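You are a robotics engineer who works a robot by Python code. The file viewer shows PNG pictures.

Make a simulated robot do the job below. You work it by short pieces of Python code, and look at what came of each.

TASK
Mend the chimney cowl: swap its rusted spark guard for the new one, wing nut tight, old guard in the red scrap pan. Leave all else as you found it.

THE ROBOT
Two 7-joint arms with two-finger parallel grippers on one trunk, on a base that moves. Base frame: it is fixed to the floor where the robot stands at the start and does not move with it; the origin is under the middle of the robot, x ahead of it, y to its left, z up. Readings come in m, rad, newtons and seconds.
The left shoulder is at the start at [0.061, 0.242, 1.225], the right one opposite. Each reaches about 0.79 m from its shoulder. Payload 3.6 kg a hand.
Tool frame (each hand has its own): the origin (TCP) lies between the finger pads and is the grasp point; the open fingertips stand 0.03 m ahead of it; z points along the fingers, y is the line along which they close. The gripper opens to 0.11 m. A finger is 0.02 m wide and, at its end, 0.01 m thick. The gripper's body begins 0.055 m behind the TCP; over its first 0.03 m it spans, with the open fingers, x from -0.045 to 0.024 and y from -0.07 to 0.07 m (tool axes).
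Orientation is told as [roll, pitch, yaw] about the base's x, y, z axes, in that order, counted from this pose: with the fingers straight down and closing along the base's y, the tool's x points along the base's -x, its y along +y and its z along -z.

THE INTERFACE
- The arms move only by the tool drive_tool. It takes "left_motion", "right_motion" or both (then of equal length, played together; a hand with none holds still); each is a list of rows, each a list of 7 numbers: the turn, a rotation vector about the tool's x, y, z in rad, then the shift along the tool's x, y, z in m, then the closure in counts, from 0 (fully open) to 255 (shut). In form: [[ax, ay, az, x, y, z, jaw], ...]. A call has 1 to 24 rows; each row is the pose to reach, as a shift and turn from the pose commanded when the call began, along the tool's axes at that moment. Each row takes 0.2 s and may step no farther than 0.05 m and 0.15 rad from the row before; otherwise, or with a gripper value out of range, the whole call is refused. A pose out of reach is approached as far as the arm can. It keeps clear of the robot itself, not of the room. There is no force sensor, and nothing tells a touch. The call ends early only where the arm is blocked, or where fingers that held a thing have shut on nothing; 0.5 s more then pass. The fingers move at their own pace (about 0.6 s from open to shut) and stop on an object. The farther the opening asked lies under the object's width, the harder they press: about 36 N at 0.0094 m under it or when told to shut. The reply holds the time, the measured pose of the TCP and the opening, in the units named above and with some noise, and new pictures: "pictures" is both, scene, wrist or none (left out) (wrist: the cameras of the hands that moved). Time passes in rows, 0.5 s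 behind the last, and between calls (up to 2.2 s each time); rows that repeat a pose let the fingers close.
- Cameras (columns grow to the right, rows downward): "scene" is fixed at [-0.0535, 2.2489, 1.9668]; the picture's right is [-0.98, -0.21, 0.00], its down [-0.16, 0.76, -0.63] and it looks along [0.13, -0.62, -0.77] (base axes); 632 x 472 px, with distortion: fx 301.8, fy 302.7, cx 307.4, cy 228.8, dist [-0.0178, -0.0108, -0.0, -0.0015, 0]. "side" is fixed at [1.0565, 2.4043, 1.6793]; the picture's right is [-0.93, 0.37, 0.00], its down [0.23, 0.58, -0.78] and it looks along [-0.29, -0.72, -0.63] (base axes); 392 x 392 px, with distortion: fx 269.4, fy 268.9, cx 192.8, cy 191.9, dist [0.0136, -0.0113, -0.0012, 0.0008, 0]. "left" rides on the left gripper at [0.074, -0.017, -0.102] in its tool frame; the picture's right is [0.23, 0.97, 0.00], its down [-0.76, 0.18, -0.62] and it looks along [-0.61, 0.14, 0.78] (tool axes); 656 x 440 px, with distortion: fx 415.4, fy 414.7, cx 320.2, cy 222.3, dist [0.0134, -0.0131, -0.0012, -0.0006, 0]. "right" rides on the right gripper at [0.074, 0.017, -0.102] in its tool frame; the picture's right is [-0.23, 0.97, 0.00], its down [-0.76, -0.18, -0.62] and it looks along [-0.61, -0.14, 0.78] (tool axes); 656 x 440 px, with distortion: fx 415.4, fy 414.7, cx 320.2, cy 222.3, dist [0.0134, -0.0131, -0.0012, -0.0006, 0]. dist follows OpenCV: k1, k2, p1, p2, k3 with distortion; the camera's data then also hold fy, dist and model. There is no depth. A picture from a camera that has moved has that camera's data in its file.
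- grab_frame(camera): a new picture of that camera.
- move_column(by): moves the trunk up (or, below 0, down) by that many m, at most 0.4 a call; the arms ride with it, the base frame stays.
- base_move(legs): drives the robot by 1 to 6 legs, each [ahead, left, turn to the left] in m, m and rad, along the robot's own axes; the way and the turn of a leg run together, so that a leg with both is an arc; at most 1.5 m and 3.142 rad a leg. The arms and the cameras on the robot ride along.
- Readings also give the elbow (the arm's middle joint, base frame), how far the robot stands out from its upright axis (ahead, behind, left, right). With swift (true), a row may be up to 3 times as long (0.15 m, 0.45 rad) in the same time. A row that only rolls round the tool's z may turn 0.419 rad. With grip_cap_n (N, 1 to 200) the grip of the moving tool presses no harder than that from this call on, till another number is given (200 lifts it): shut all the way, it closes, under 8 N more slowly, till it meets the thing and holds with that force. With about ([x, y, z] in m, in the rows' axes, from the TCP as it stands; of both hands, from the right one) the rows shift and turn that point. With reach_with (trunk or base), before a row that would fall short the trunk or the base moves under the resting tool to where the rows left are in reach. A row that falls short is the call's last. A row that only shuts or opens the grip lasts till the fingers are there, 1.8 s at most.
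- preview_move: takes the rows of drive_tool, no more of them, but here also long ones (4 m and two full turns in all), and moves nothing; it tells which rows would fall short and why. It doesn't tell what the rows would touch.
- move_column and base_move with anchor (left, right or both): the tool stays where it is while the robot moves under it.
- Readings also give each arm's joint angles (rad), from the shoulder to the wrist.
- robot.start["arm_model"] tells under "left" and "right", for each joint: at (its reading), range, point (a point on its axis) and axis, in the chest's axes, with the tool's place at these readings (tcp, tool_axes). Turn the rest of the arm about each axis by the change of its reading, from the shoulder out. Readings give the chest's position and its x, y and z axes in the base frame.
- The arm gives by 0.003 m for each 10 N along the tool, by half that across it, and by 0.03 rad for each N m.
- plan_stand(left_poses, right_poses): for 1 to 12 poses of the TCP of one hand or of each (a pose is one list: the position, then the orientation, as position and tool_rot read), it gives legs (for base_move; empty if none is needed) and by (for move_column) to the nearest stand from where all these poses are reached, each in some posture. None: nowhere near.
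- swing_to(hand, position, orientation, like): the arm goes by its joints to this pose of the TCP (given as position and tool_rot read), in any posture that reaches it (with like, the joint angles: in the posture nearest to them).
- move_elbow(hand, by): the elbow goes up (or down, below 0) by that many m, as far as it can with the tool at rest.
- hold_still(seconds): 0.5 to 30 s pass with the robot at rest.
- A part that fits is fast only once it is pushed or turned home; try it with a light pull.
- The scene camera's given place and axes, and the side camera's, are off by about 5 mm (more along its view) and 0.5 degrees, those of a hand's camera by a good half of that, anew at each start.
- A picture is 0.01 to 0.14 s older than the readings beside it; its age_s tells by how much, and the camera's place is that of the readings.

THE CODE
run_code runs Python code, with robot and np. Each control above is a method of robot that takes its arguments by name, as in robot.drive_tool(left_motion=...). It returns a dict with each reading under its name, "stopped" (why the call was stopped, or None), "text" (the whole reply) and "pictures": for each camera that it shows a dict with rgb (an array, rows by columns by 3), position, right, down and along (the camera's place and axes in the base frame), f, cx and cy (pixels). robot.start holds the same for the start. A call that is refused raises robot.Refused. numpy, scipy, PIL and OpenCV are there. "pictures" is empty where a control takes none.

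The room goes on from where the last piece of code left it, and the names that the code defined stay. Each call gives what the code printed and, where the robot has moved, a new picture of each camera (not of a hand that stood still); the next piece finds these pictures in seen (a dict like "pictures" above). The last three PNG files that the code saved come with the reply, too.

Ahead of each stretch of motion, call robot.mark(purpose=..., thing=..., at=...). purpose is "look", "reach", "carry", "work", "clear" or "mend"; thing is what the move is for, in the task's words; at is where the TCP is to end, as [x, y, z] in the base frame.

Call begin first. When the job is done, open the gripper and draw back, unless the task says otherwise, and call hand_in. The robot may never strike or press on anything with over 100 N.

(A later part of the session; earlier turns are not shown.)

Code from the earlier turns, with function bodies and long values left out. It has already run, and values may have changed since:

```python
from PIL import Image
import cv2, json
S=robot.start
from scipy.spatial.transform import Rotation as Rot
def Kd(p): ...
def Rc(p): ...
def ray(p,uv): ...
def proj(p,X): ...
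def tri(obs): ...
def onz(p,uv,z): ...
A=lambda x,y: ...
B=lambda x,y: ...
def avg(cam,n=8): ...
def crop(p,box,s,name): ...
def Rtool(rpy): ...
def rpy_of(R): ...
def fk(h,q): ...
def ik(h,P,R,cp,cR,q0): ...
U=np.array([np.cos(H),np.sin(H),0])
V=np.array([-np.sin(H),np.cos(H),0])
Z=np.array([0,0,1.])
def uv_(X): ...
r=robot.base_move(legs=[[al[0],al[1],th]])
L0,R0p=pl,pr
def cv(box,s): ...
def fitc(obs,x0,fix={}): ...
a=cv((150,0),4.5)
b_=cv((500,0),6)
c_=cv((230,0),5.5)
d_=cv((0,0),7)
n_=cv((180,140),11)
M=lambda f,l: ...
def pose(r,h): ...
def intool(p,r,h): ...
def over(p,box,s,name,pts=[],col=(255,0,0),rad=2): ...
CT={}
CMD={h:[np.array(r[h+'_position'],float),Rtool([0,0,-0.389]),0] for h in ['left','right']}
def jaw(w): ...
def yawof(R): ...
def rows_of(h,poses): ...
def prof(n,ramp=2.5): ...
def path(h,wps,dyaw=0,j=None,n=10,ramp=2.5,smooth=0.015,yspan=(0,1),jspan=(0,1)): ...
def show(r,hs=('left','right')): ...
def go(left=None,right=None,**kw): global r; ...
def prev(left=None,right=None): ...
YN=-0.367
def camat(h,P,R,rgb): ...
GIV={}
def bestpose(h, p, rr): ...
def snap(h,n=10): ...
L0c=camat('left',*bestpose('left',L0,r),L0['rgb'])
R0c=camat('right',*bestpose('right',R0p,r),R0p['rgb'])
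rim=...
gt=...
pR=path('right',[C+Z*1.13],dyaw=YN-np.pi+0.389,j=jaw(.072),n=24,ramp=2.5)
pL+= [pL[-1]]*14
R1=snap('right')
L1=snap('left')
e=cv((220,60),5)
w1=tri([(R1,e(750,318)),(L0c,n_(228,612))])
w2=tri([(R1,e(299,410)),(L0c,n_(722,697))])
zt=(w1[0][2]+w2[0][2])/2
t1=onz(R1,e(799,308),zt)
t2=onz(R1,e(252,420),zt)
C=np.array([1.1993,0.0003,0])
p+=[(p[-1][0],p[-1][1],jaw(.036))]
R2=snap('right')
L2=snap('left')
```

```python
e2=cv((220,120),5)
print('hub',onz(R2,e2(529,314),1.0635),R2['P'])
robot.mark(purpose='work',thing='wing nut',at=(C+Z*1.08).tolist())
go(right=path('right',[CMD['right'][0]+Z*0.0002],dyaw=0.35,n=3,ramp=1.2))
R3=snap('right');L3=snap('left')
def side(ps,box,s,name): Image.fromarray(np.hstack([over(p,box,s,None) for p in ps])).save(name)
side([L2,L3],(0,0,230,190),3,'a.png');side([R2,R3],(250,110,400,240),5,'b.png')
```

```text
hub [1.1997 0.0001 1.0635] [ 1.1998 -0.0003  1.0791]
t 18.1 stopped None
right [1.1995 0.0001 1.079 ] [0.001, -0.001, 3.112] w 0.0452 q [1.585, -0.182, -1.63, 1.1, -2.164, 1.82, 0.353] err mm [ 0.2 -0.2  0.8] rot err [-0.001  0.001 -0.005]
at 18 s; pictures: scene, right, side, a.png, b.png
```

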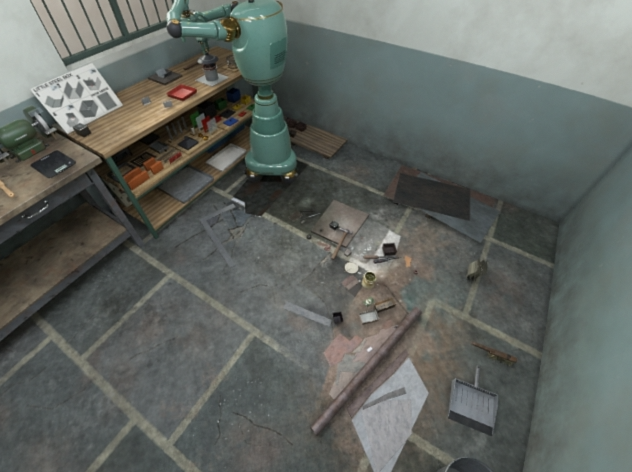

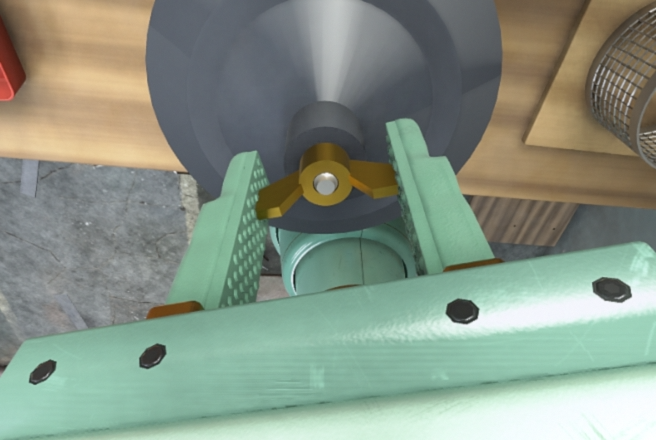

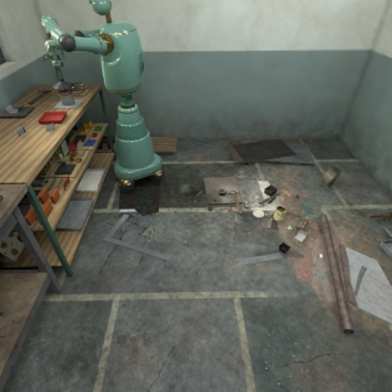

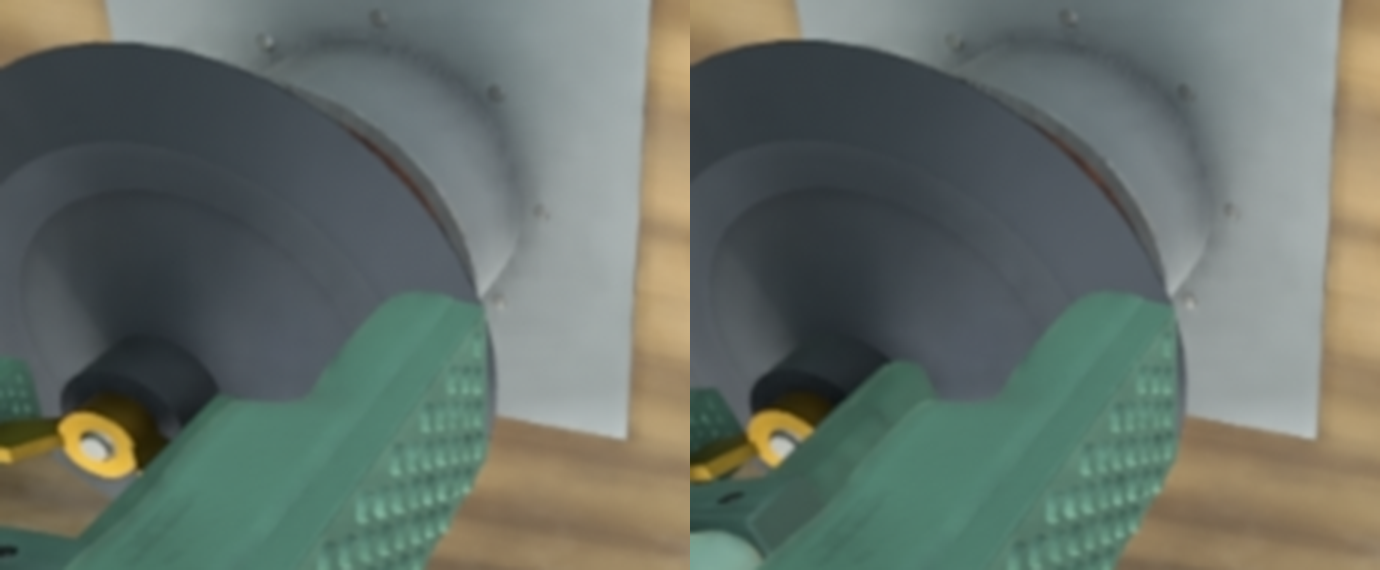

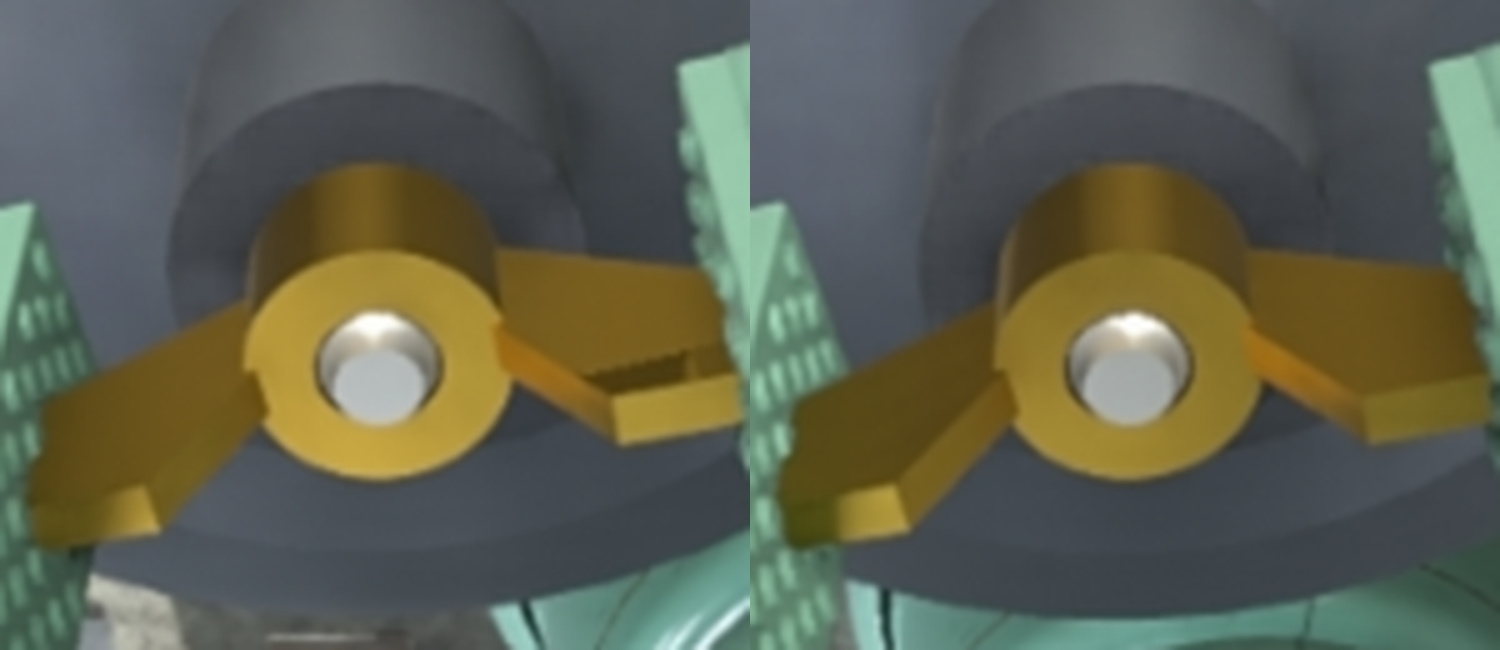

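```python
TURN=0.35
try:
    go(right=path('right',[CMD['right'][0]+Z*0.0015],dyaw=3.05,n=10,ramp=2));TURN+=3.05
except robot.Refused as ex: print('refused',ex)
R4=snap('right');L4=snap('left')
side([L2,L4],(0,0,230,190),3,'a.png');side([R2,R4],(250,110,400,240),5,'b.png')
```

```text
t 20.4 stopped None
right [1.2012 0.001  1.0784] [0.002, -0.002, -0.111] w 0.0452 q [1.728, -0.208, -1.857, 1.093, -1.82, 1.606, -2.635] err mm [ 1.9  0.7 -1.3] rot err [ 0.002 -0.002  0.006]
at 20 s; pictures: scene, right, side, a.png, b.png
```

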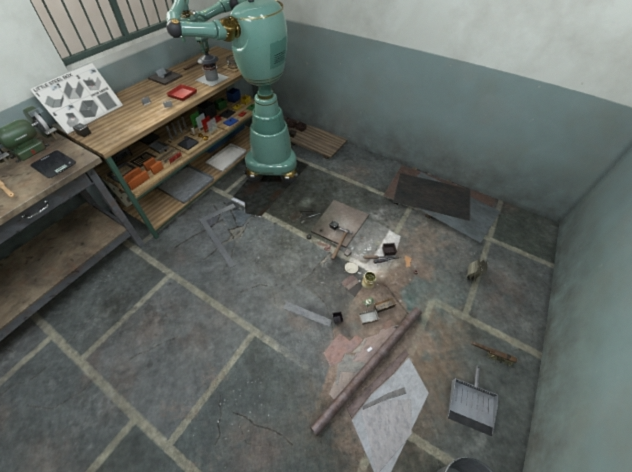

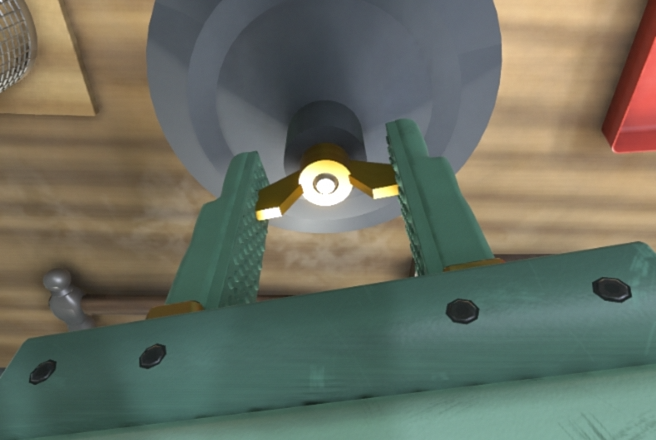

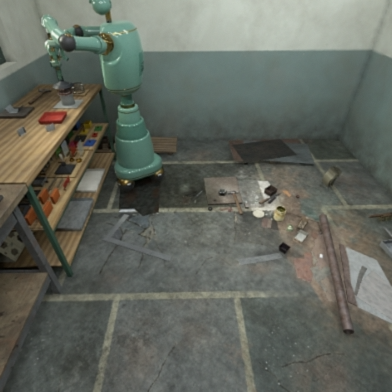

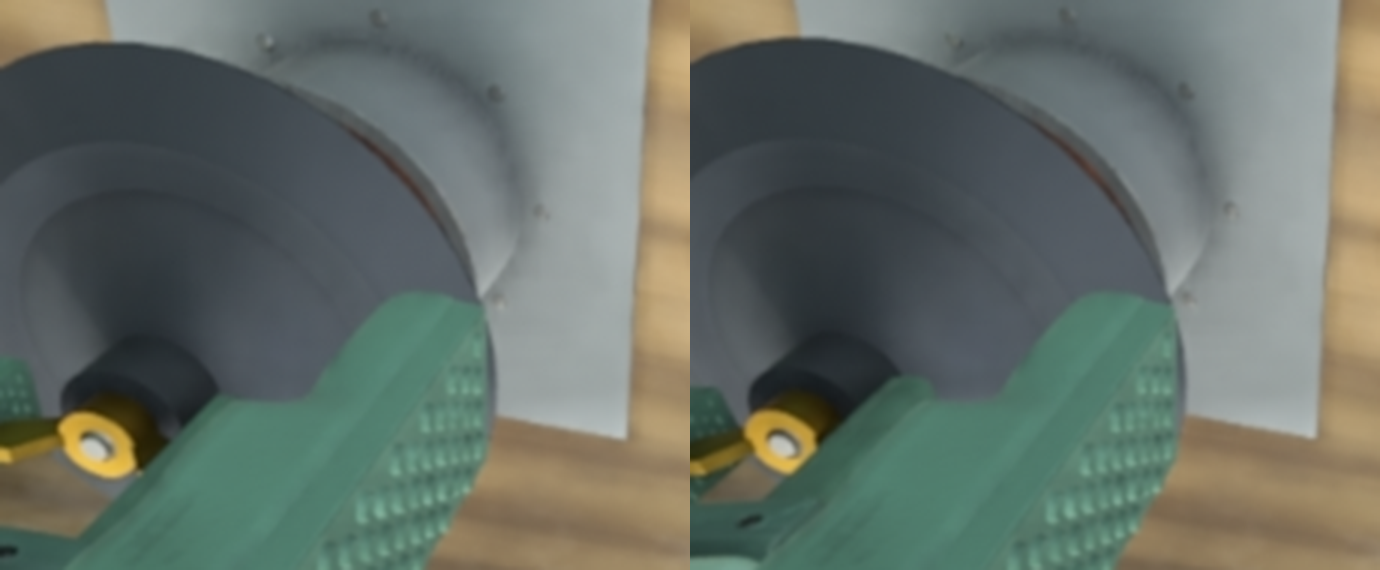

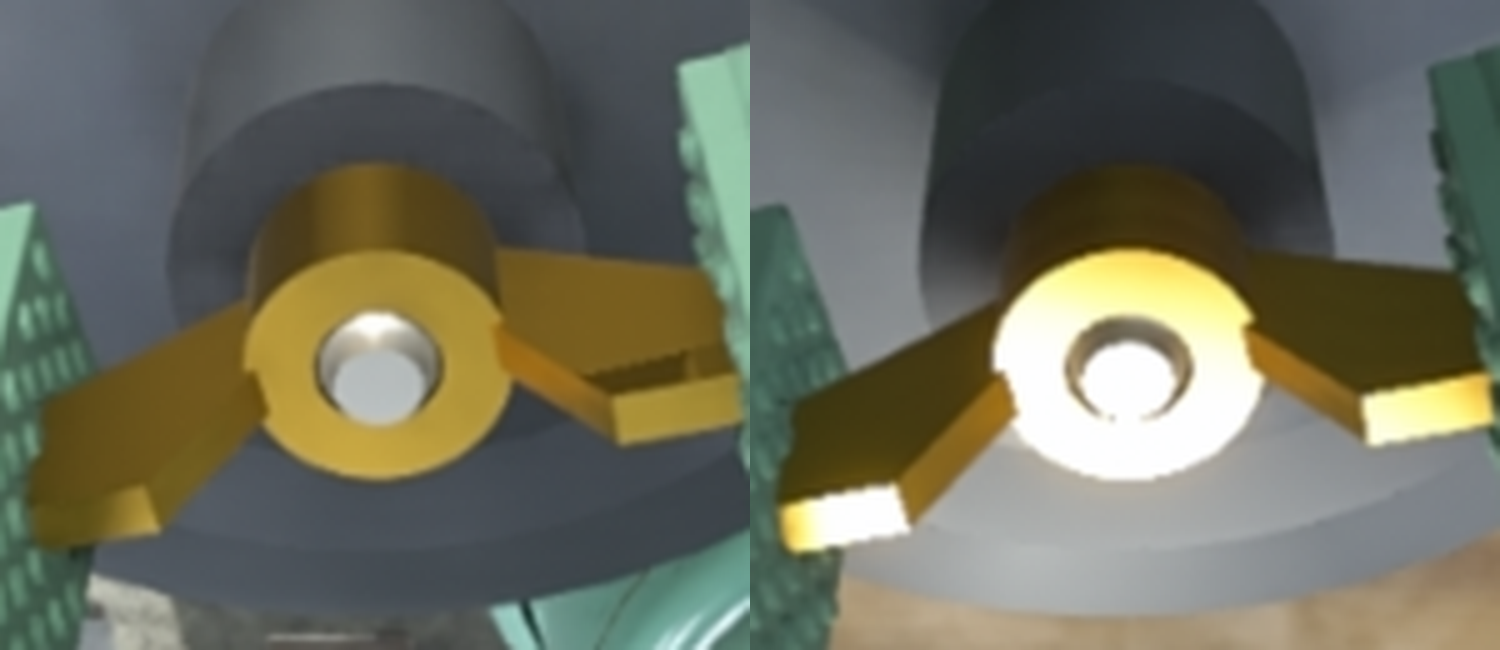

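```python
print(R3['P'],R4['P'],rpy_of(R4['R']))
PITCH=0.00135
ZG=1.078
def unscrew(extra=0.0007):
    global TURN
    P0,Rb,j0=CMD['right'];z=ZG+PITCH*TURN/2/np.pi
    Pg=C+Z*z;Rz=lambda a:Rot.from_euler('z',a).as_matrix()@Rb
    p=[(P0,Rb,jaw(.062))]
    for s in prof(10,2): p.append((P0+(Pg-P0)*s,Rz(-np.pi*s),jaw(.062)))
    p+=[(Pg,Rz(-np.pi),jaw(.054)),(Pg,Rz(-np.pi),jaw(.036))]
    for s in prof(10,2): p.append((Pg+Z*s*(PITCH/2+extra),Rz(-np.pi*(1-s)),jaw(.036)))
    go(right=p,pictures='none');TURN+=np.pi
C=np.array([1.1996,0.0003,0])
unscrew()
R5=snap('right');L5=snap('left');print(R5['P'])
side([L2,L5],(0,0,230,190),3,'a.png');side([R4,R5],(280,115,375,215),8,'b.png')
```

```text
[1.2    0.0001 1.0791] [1.2008 0.0011 1.0792] [ 0.0017 -0.0011 -0.1108]
t 26.4 stopped None
right [1.1994 0.0013 1.0784] [-0.002, 0.003, -0.112] w 0.0452 q [1.724, -0.209, -1.848, 1.091, -1.834, 1.62, -2.639] err mm [-0.2  1.  -1.7] rot err [-0.002  0.003  0.005]
[1.199  0.0015 1.0785]
at 26 s; pictures: scene, side, a.png, b.png
```

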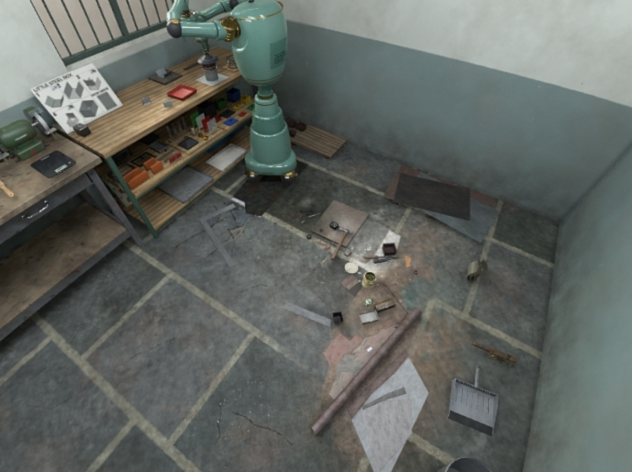

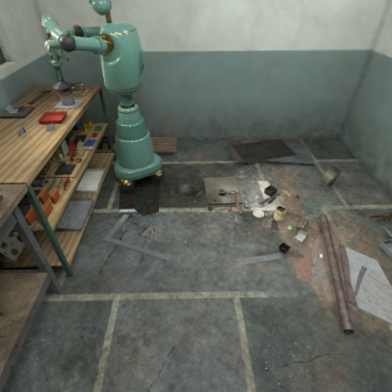

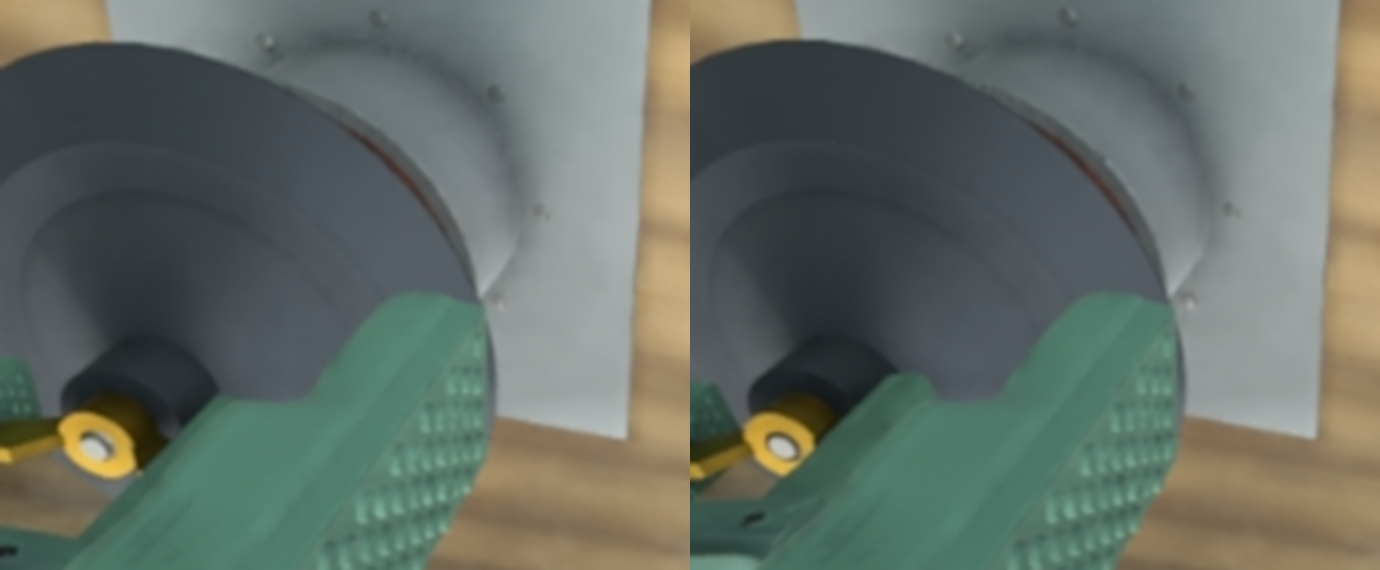

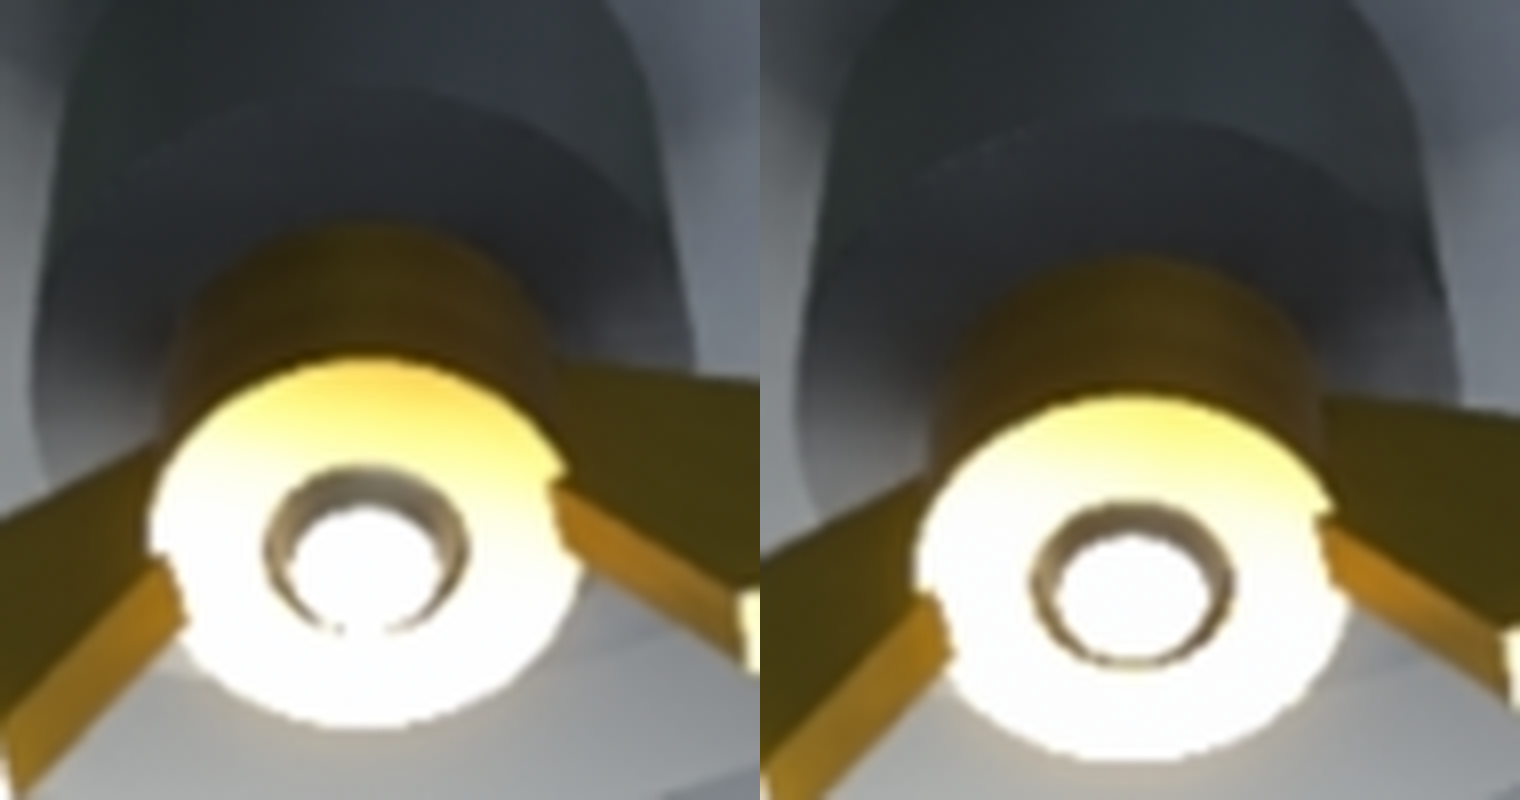

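```python
PITCH=0.00125
unscrew(extra=0.001)
R6=snap('right');L6=snap('left');print(R6['P'])
side([L2,L6],(0,0,230,190),3,'a.png');side([R5,R6],(280,115,375,215),8,'b.png')
```

```text
t 32.4 stopped None
right [1.2004 0.0006 1.0805] [-0.002, 0.004, -0.114] w 0.0452 q [1.73, -0.211, -1.85, 1.089, -1.827, 1.62, -2.637] err mm [ 0.8  0.3 -0.4] rot err [-0.002  0.004  0.003]
[1.1995 0.0013 1.0807]
at 32 s; pictures: scene, side, a.png, b.png
```

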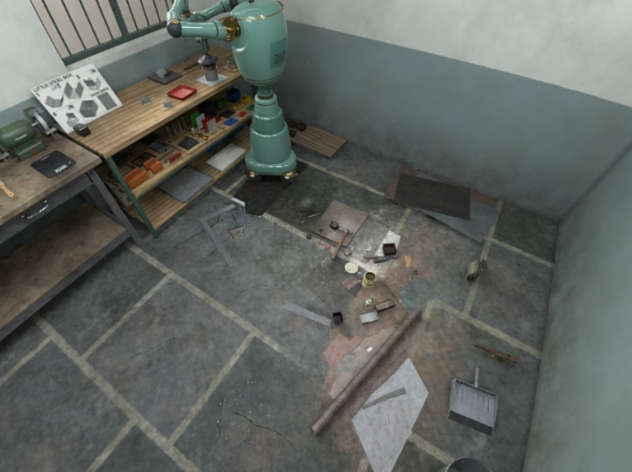

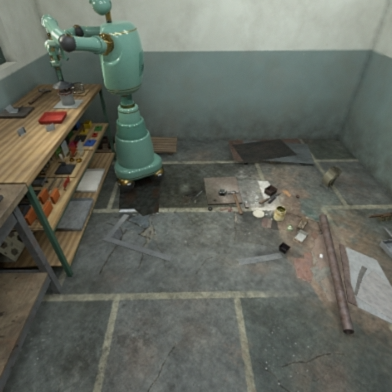

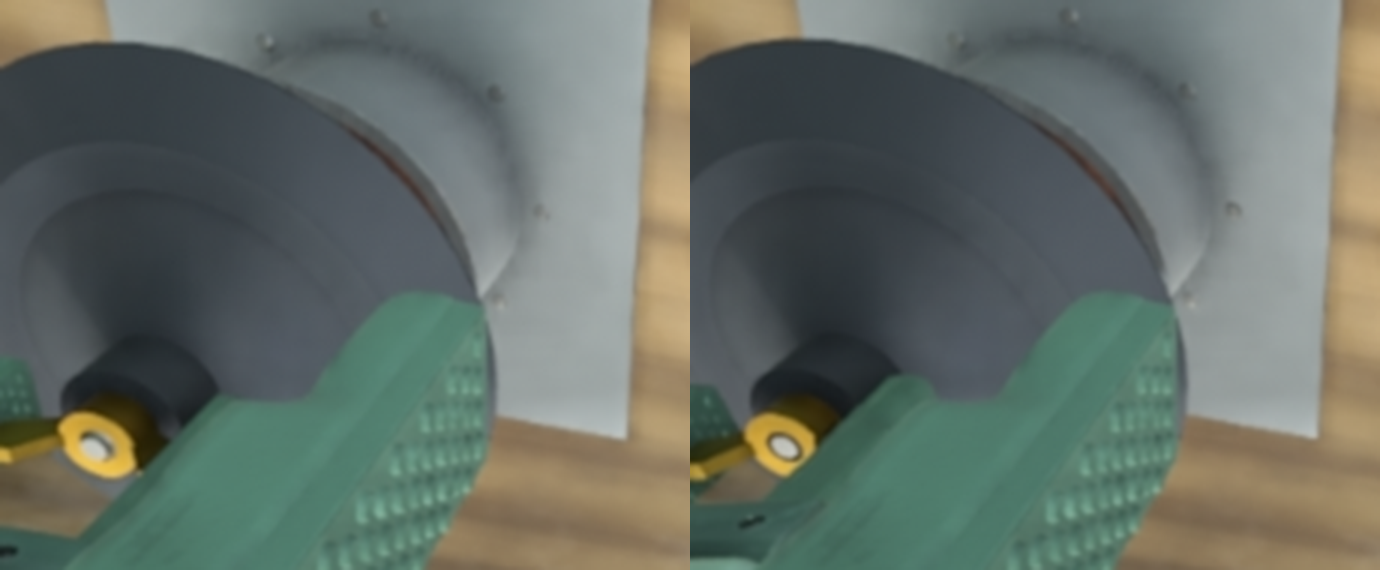

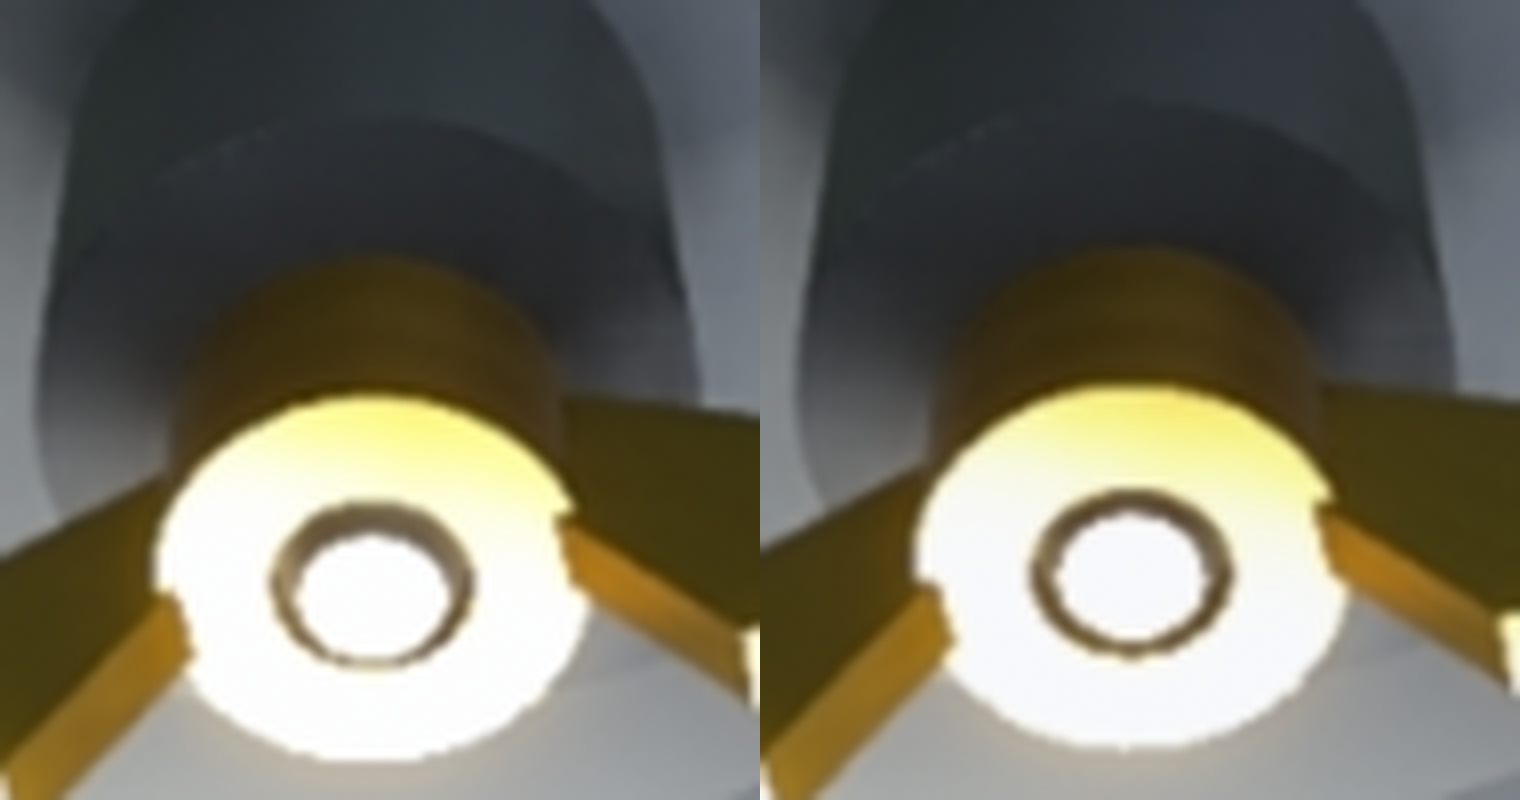

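```python
from scipy import ndimage as ndi
def studoff(p):
    im=cv2.resize(p['rgb'][150:225,290:365].astype(np.float32),None,fx=8,fy=8,interpolation=cv2.INTER_CUBIC)[...,0]
    lab,n=ndi.label(im>205);sz=ndi.sum(lab>0,lab,range(1,n+1));k=1+np.argmax(sz)
    ring=lab==k;hole=ndi.binary_fill_holes(ring)&~ring
    st=hole&(im>205)
    if st.sum()==0: return None
    a=np.array(ndi.center_of_mass(hole))/8;b=np.array(ndi.center_of_mass(st))/8
    return (b-a).round(2),a.round(1),int(st.sum()/64)
print([studoff(x) for x in (R4,R5,R6)])
unscrew(extra=0.0015)
R7=snap('right');L7=snap('left');print(R7['P'],studoff(R7),TURN/2/np.pi)
side([L2,L7],(0,0,230,190),3,'a.png');side([R6,R7],(280,115,375,215),8,'b.png')
```

```text
[None, (array([ 1.74, -0.09]), array([38. , 36.5]), 221), (array([ 0.62, -0.08]), array([36.6, 36.4]), 213)]
t 38.5 stopped None
right [1.2002 0.0007 1.0803] [-0.002, 0.001, -0.111] w 0.0452 q [1.74, -0.213, -1.869, 1.089, -1.796, 1.599, -2.639] err mm [ 0.6  0.4 -1.8] rot err [-0.002  0.001  0.006]
[1.1997 0.0009 1.0804] (array([-0.41, -0.08]), array([38. , 36.4]), 214) 2.041126806512444
at 38 s; pictures: scene, side, a.png, b.png
```

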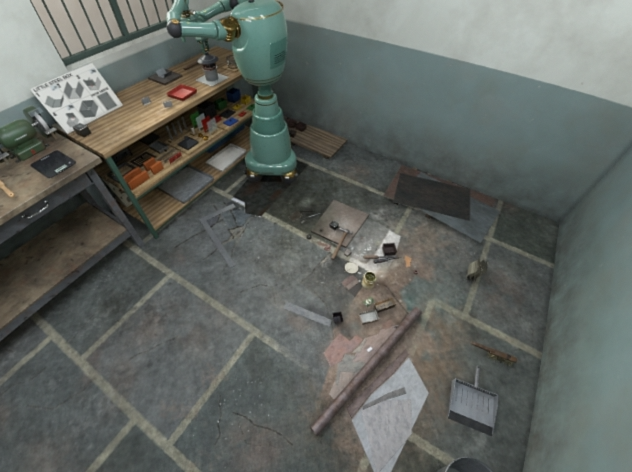

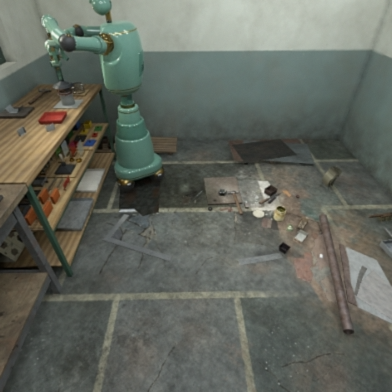

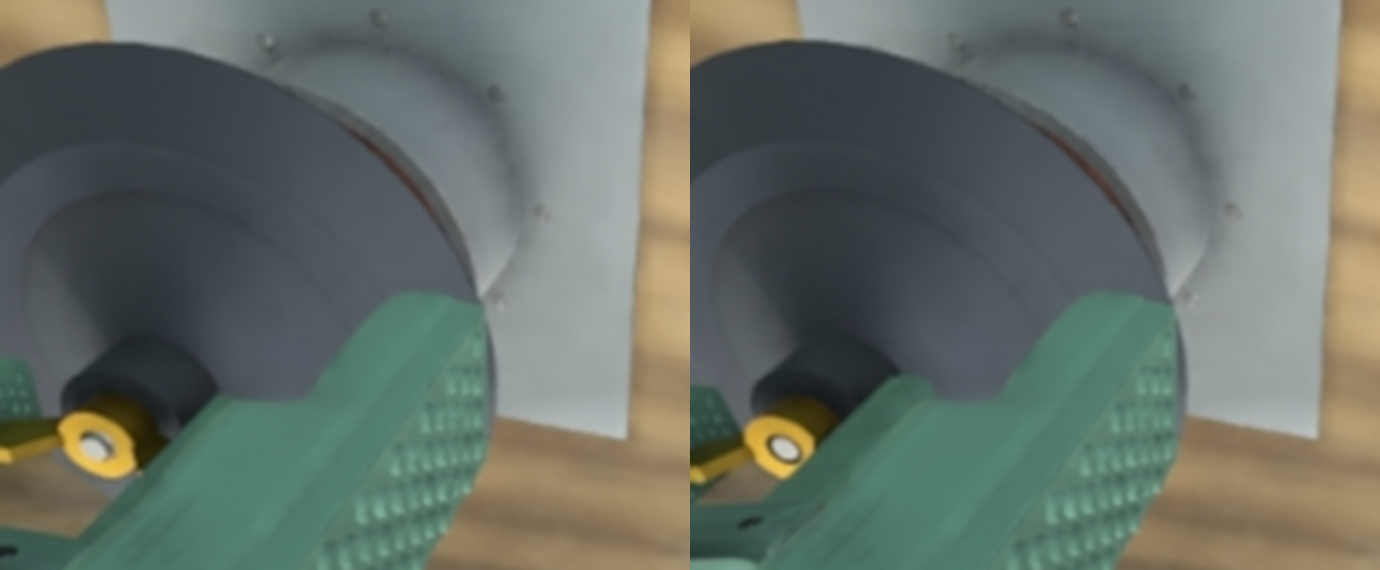

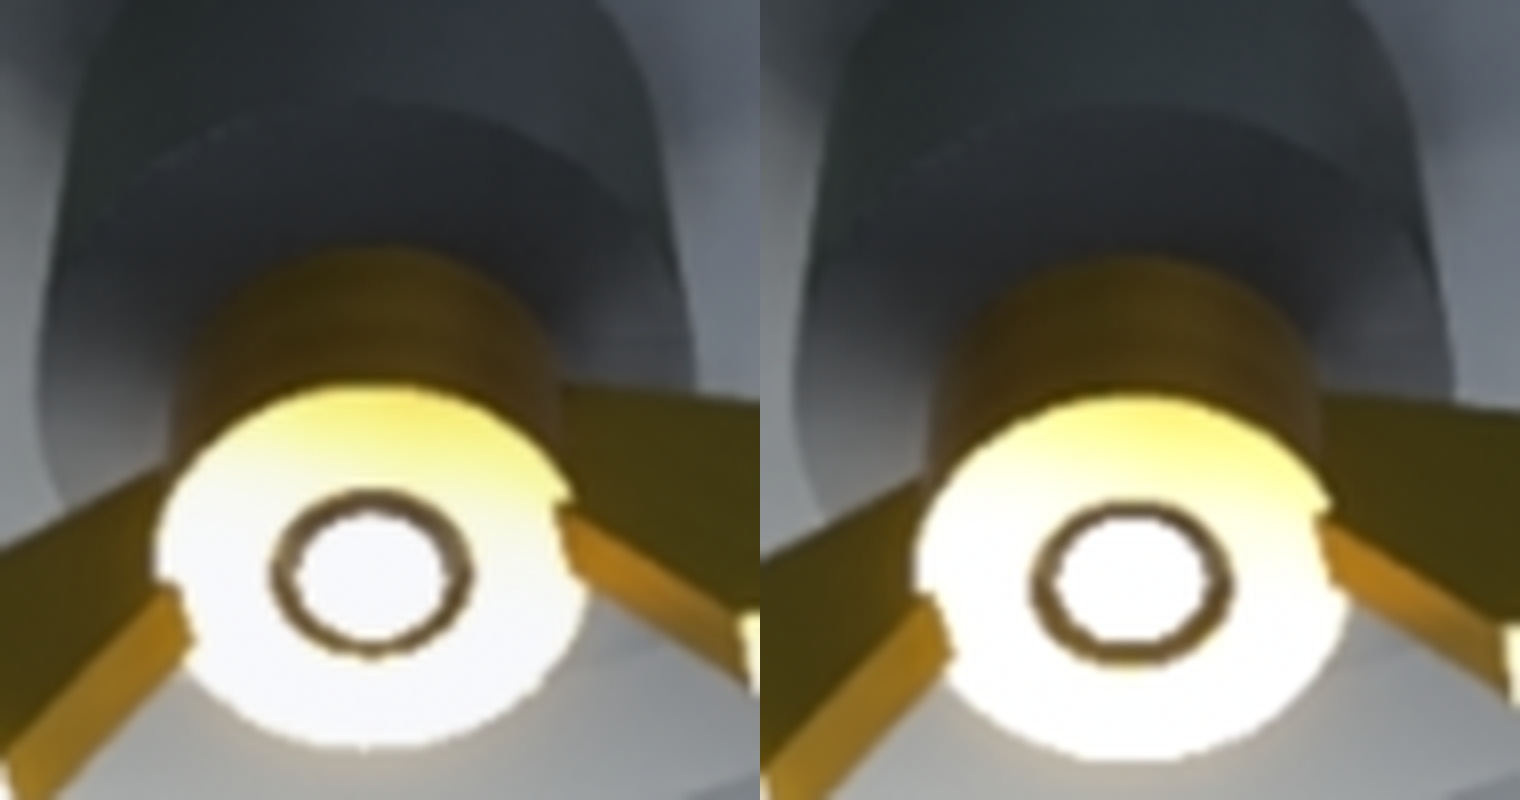

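```python
def crescent(p):
    im=p['rgb'][150:225,290:365,0].astype(float);col=im[:,35:39].mean(1)
    f=ndi.zoom(col,10,order=3,grid_mode=True,mode='nearest');s=np.sign(f-205);i=np.nonzero(np.diff(s))[0]/10
    return i
for x in (R5,R6,R7): print(crescent(x))
unscrew(extra=0.0015)
R8=snap('right');L8=snap('left');print(R8['P'],studoff(R8),crescent(R8),TURN/2/np.pi)
side([R7,R8],(280,115,375,215),8,'b.png')
```

```text
[15.  27.5 32.1 47.3 48.3 60.3]
[13.9 25.8 29.6 44.8 47.3 58.7]
[15.  27.4 30.  44.9 48.3 60.2]
t 44.5 stopped None
right [1.1995 0.0007 1.0816] [0.003, -0.001, -0.115] w 0.0452 q [1.737, -0.208, -1.861, 1.093, -1.806, 1.602, -2.634] err mm [-0.1  0.4 -1.1] rot err [ 0.003 -0.001  0.002]
[1.1999 0.0006 1.082 ] (array([-1.26, -0.1 ]), array([35.1, 35.9]), 212) [12.1 24.1 26.4 41.4 45.9 57.8] 2.541126806512444
at 44 s; pictures: scene, side, b.png
```

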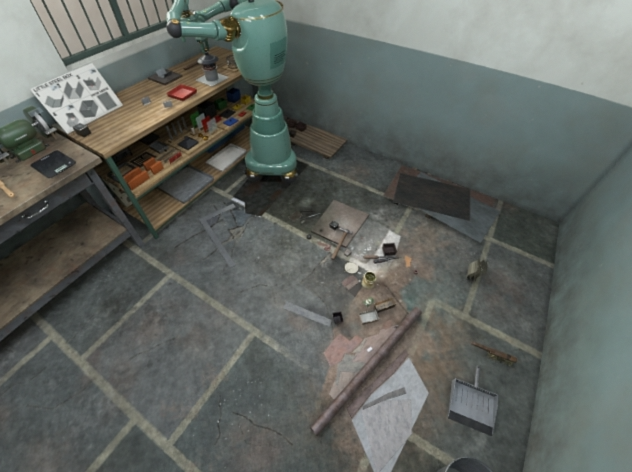

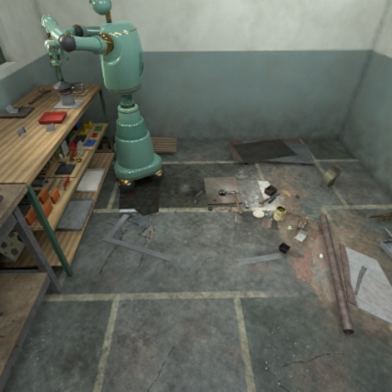

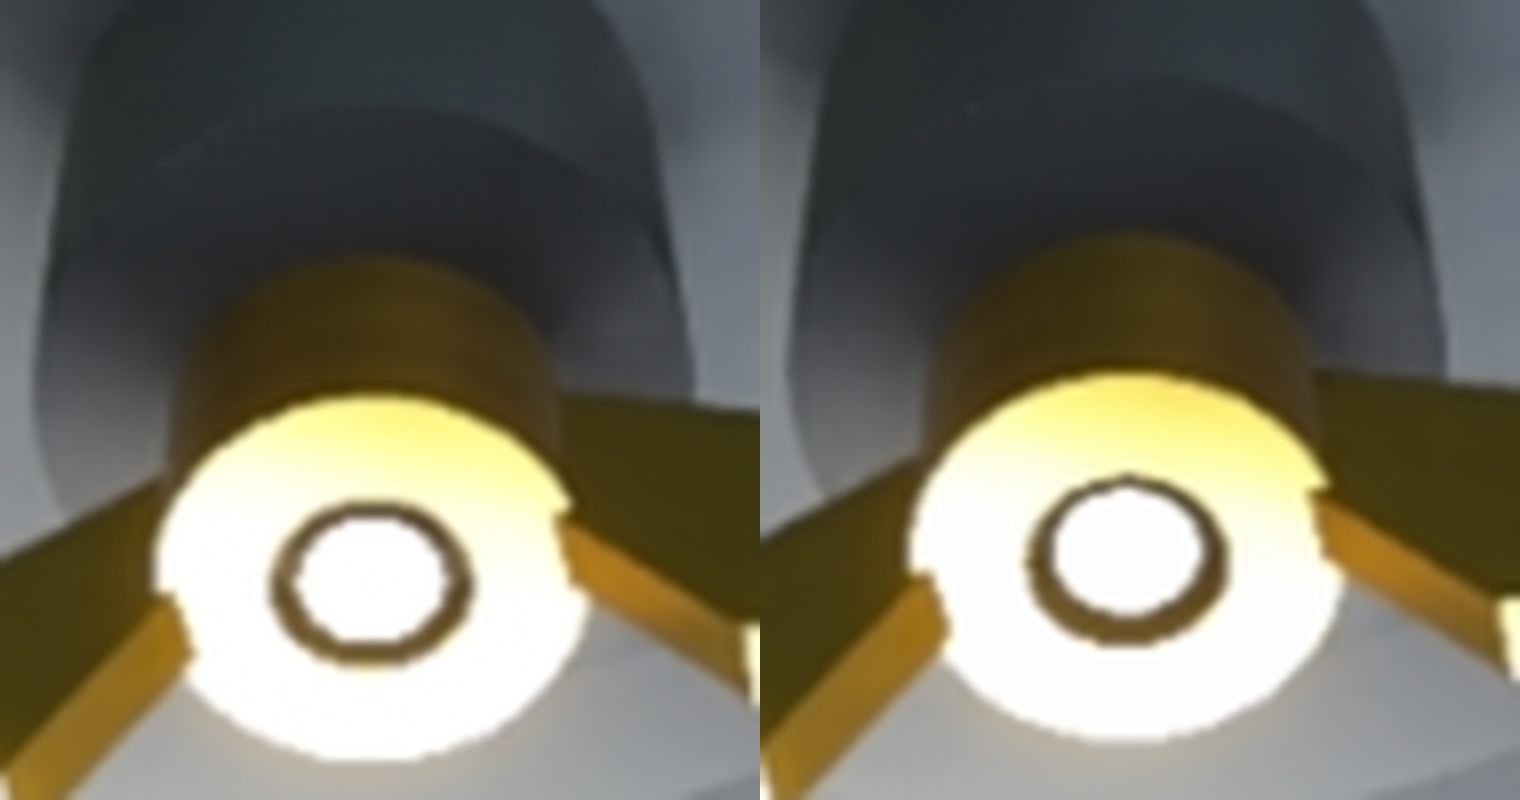

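```python
go(right=path('right',[CMD['right'][0]+Z*0.002],n=1),pictures='none')
R9=snap('right');L9=snap('left');print(R9['P'],studoff(R9),crescent(R9))
side([L8,L9],(0,0,230,190),3,'a.png');side([R8,R9],(280,115,375,215),8,'b.png')
```

```text
t 45.0 stopped None
right [1.199  0.0002 1.0816] [0.004, 0.0, -0.119] w 0.0452 q [1.738, -0.204, -1.859, 1.101, -1.808, 1.602, -2.627] err mm [-0.6 -0.1 -3.1] rot err [ 0.004 -0.    -0.002]
[1.1994 0.0001 1.0819] (array([-1.26, -0.11]), array([35.1, 35.9]), 212) [12.1 24.1 26.4 41.4 45.9 57.8]
at 45 s; pictures: scene, side, a.png, b.png
```

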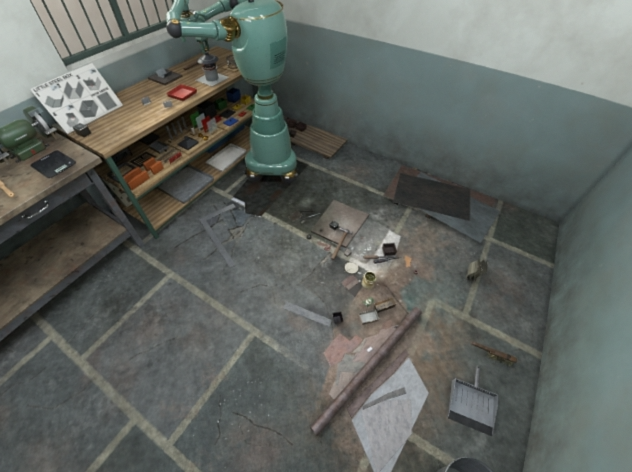

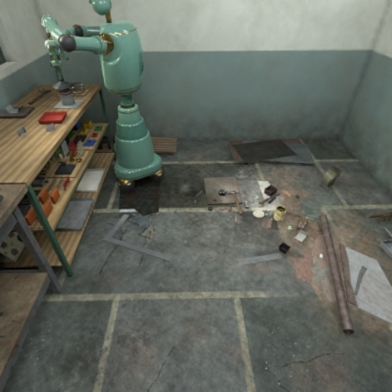

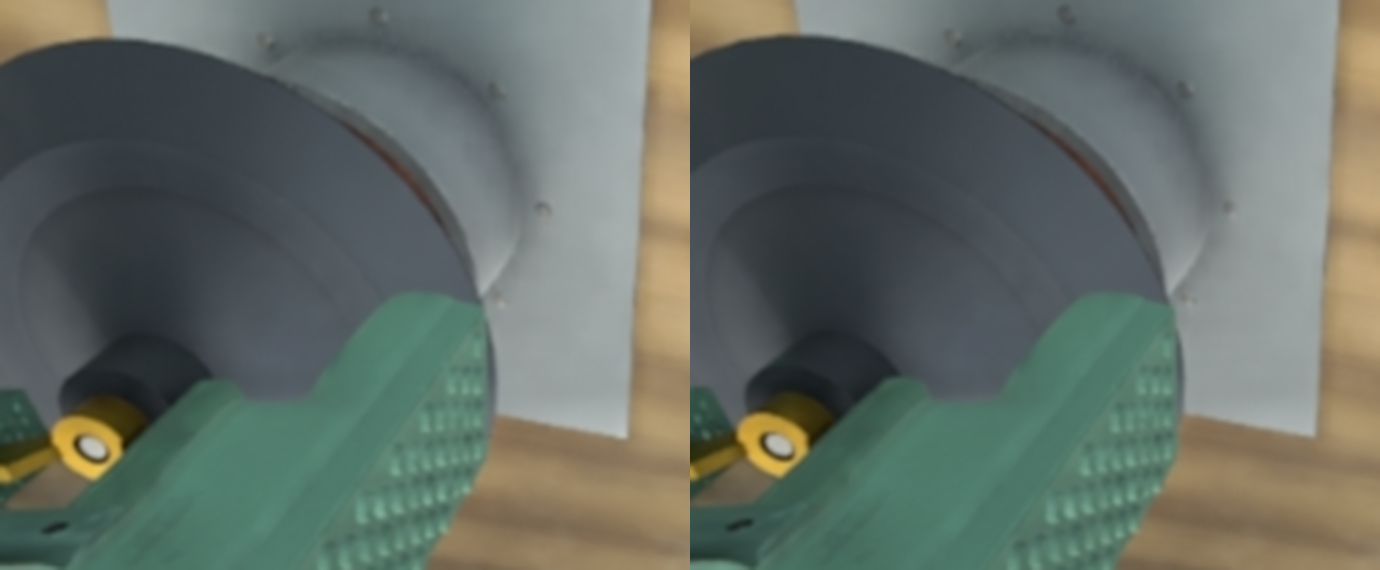

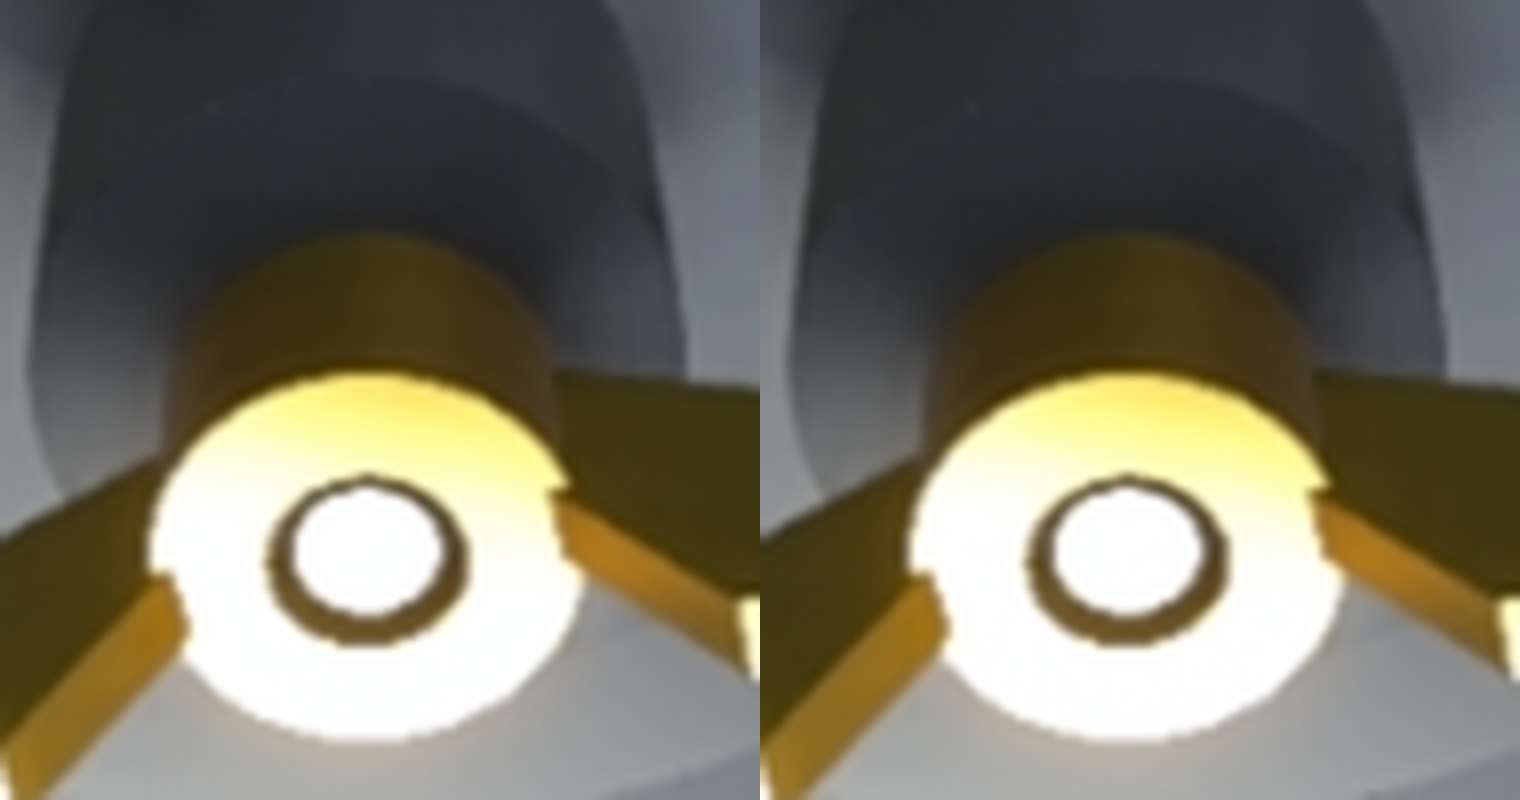

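```python
last=4.5;RR=[R9]
for i in range(3):
    unscrew(extra=0.002)
    x=snap('right');RR.append(x);c=crescent(x);print(x['P'],c,TURN/2/np.pi)
    if r['stopped'] or len(c)<4: break
    t=c[-2]-c[-3];print('step',t-last)
    if not .5<t-last<1.7: break
    last=t
L10=snap('left')
side([L2,L10],(0,0,230,190),3,'a.png');side(RR[-2:],(280,115,375,215),8,'b.png')
```

```text
t 51.1 stopped None
right [1.1995 0.0011 1.0817] [0.001, 0.001, -0.113] w 0.0452 q [1.74, -0.209, -1.859, 1.096, -1.808, 1.609, -2.632] err mm [-0.1  0.8 -2.1] rot err [0.001 0.001 0.004]
[1.1988 0.0007 1.0822] [14.6 42.6 48.3 60.2] 3.0411268065124446
step 1.1999999999999957
t 57.1 stopped None
right [1.2    0.0013 1.0822] [-0.001, -0.001, -0.113] w 0.0452 q [1.747, -0.211, -1.871, 1.094, -1.794, 1.599, -2.632] err mm [ 0.4  1.  -2.2] rot err [-0.001 -0.001  0.004]
[1.1993 0.0009 1.0826] [13.9 40.8 47.6 59.3] 3.5411268065124446
step 1.1000000000000085
t 63.2 stopped None
right [1.1997 0.0018 1.0839] [0.001, 0.005, -0.112] w 0.0452 q [1.744, -0.211, -1.852, 1.091, -1.812, 1.621, -2.642] err mm [ 0.1  1.5 -1.2] rot err [0.002 0.005 0.005]
[1.199  0.0019 1.0847] [15.3 33.5 49.  61.2] 4.041126806512445
step 8.699999999999996
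at 63 s; pictures: scene, right, side, a.png, b.png
```

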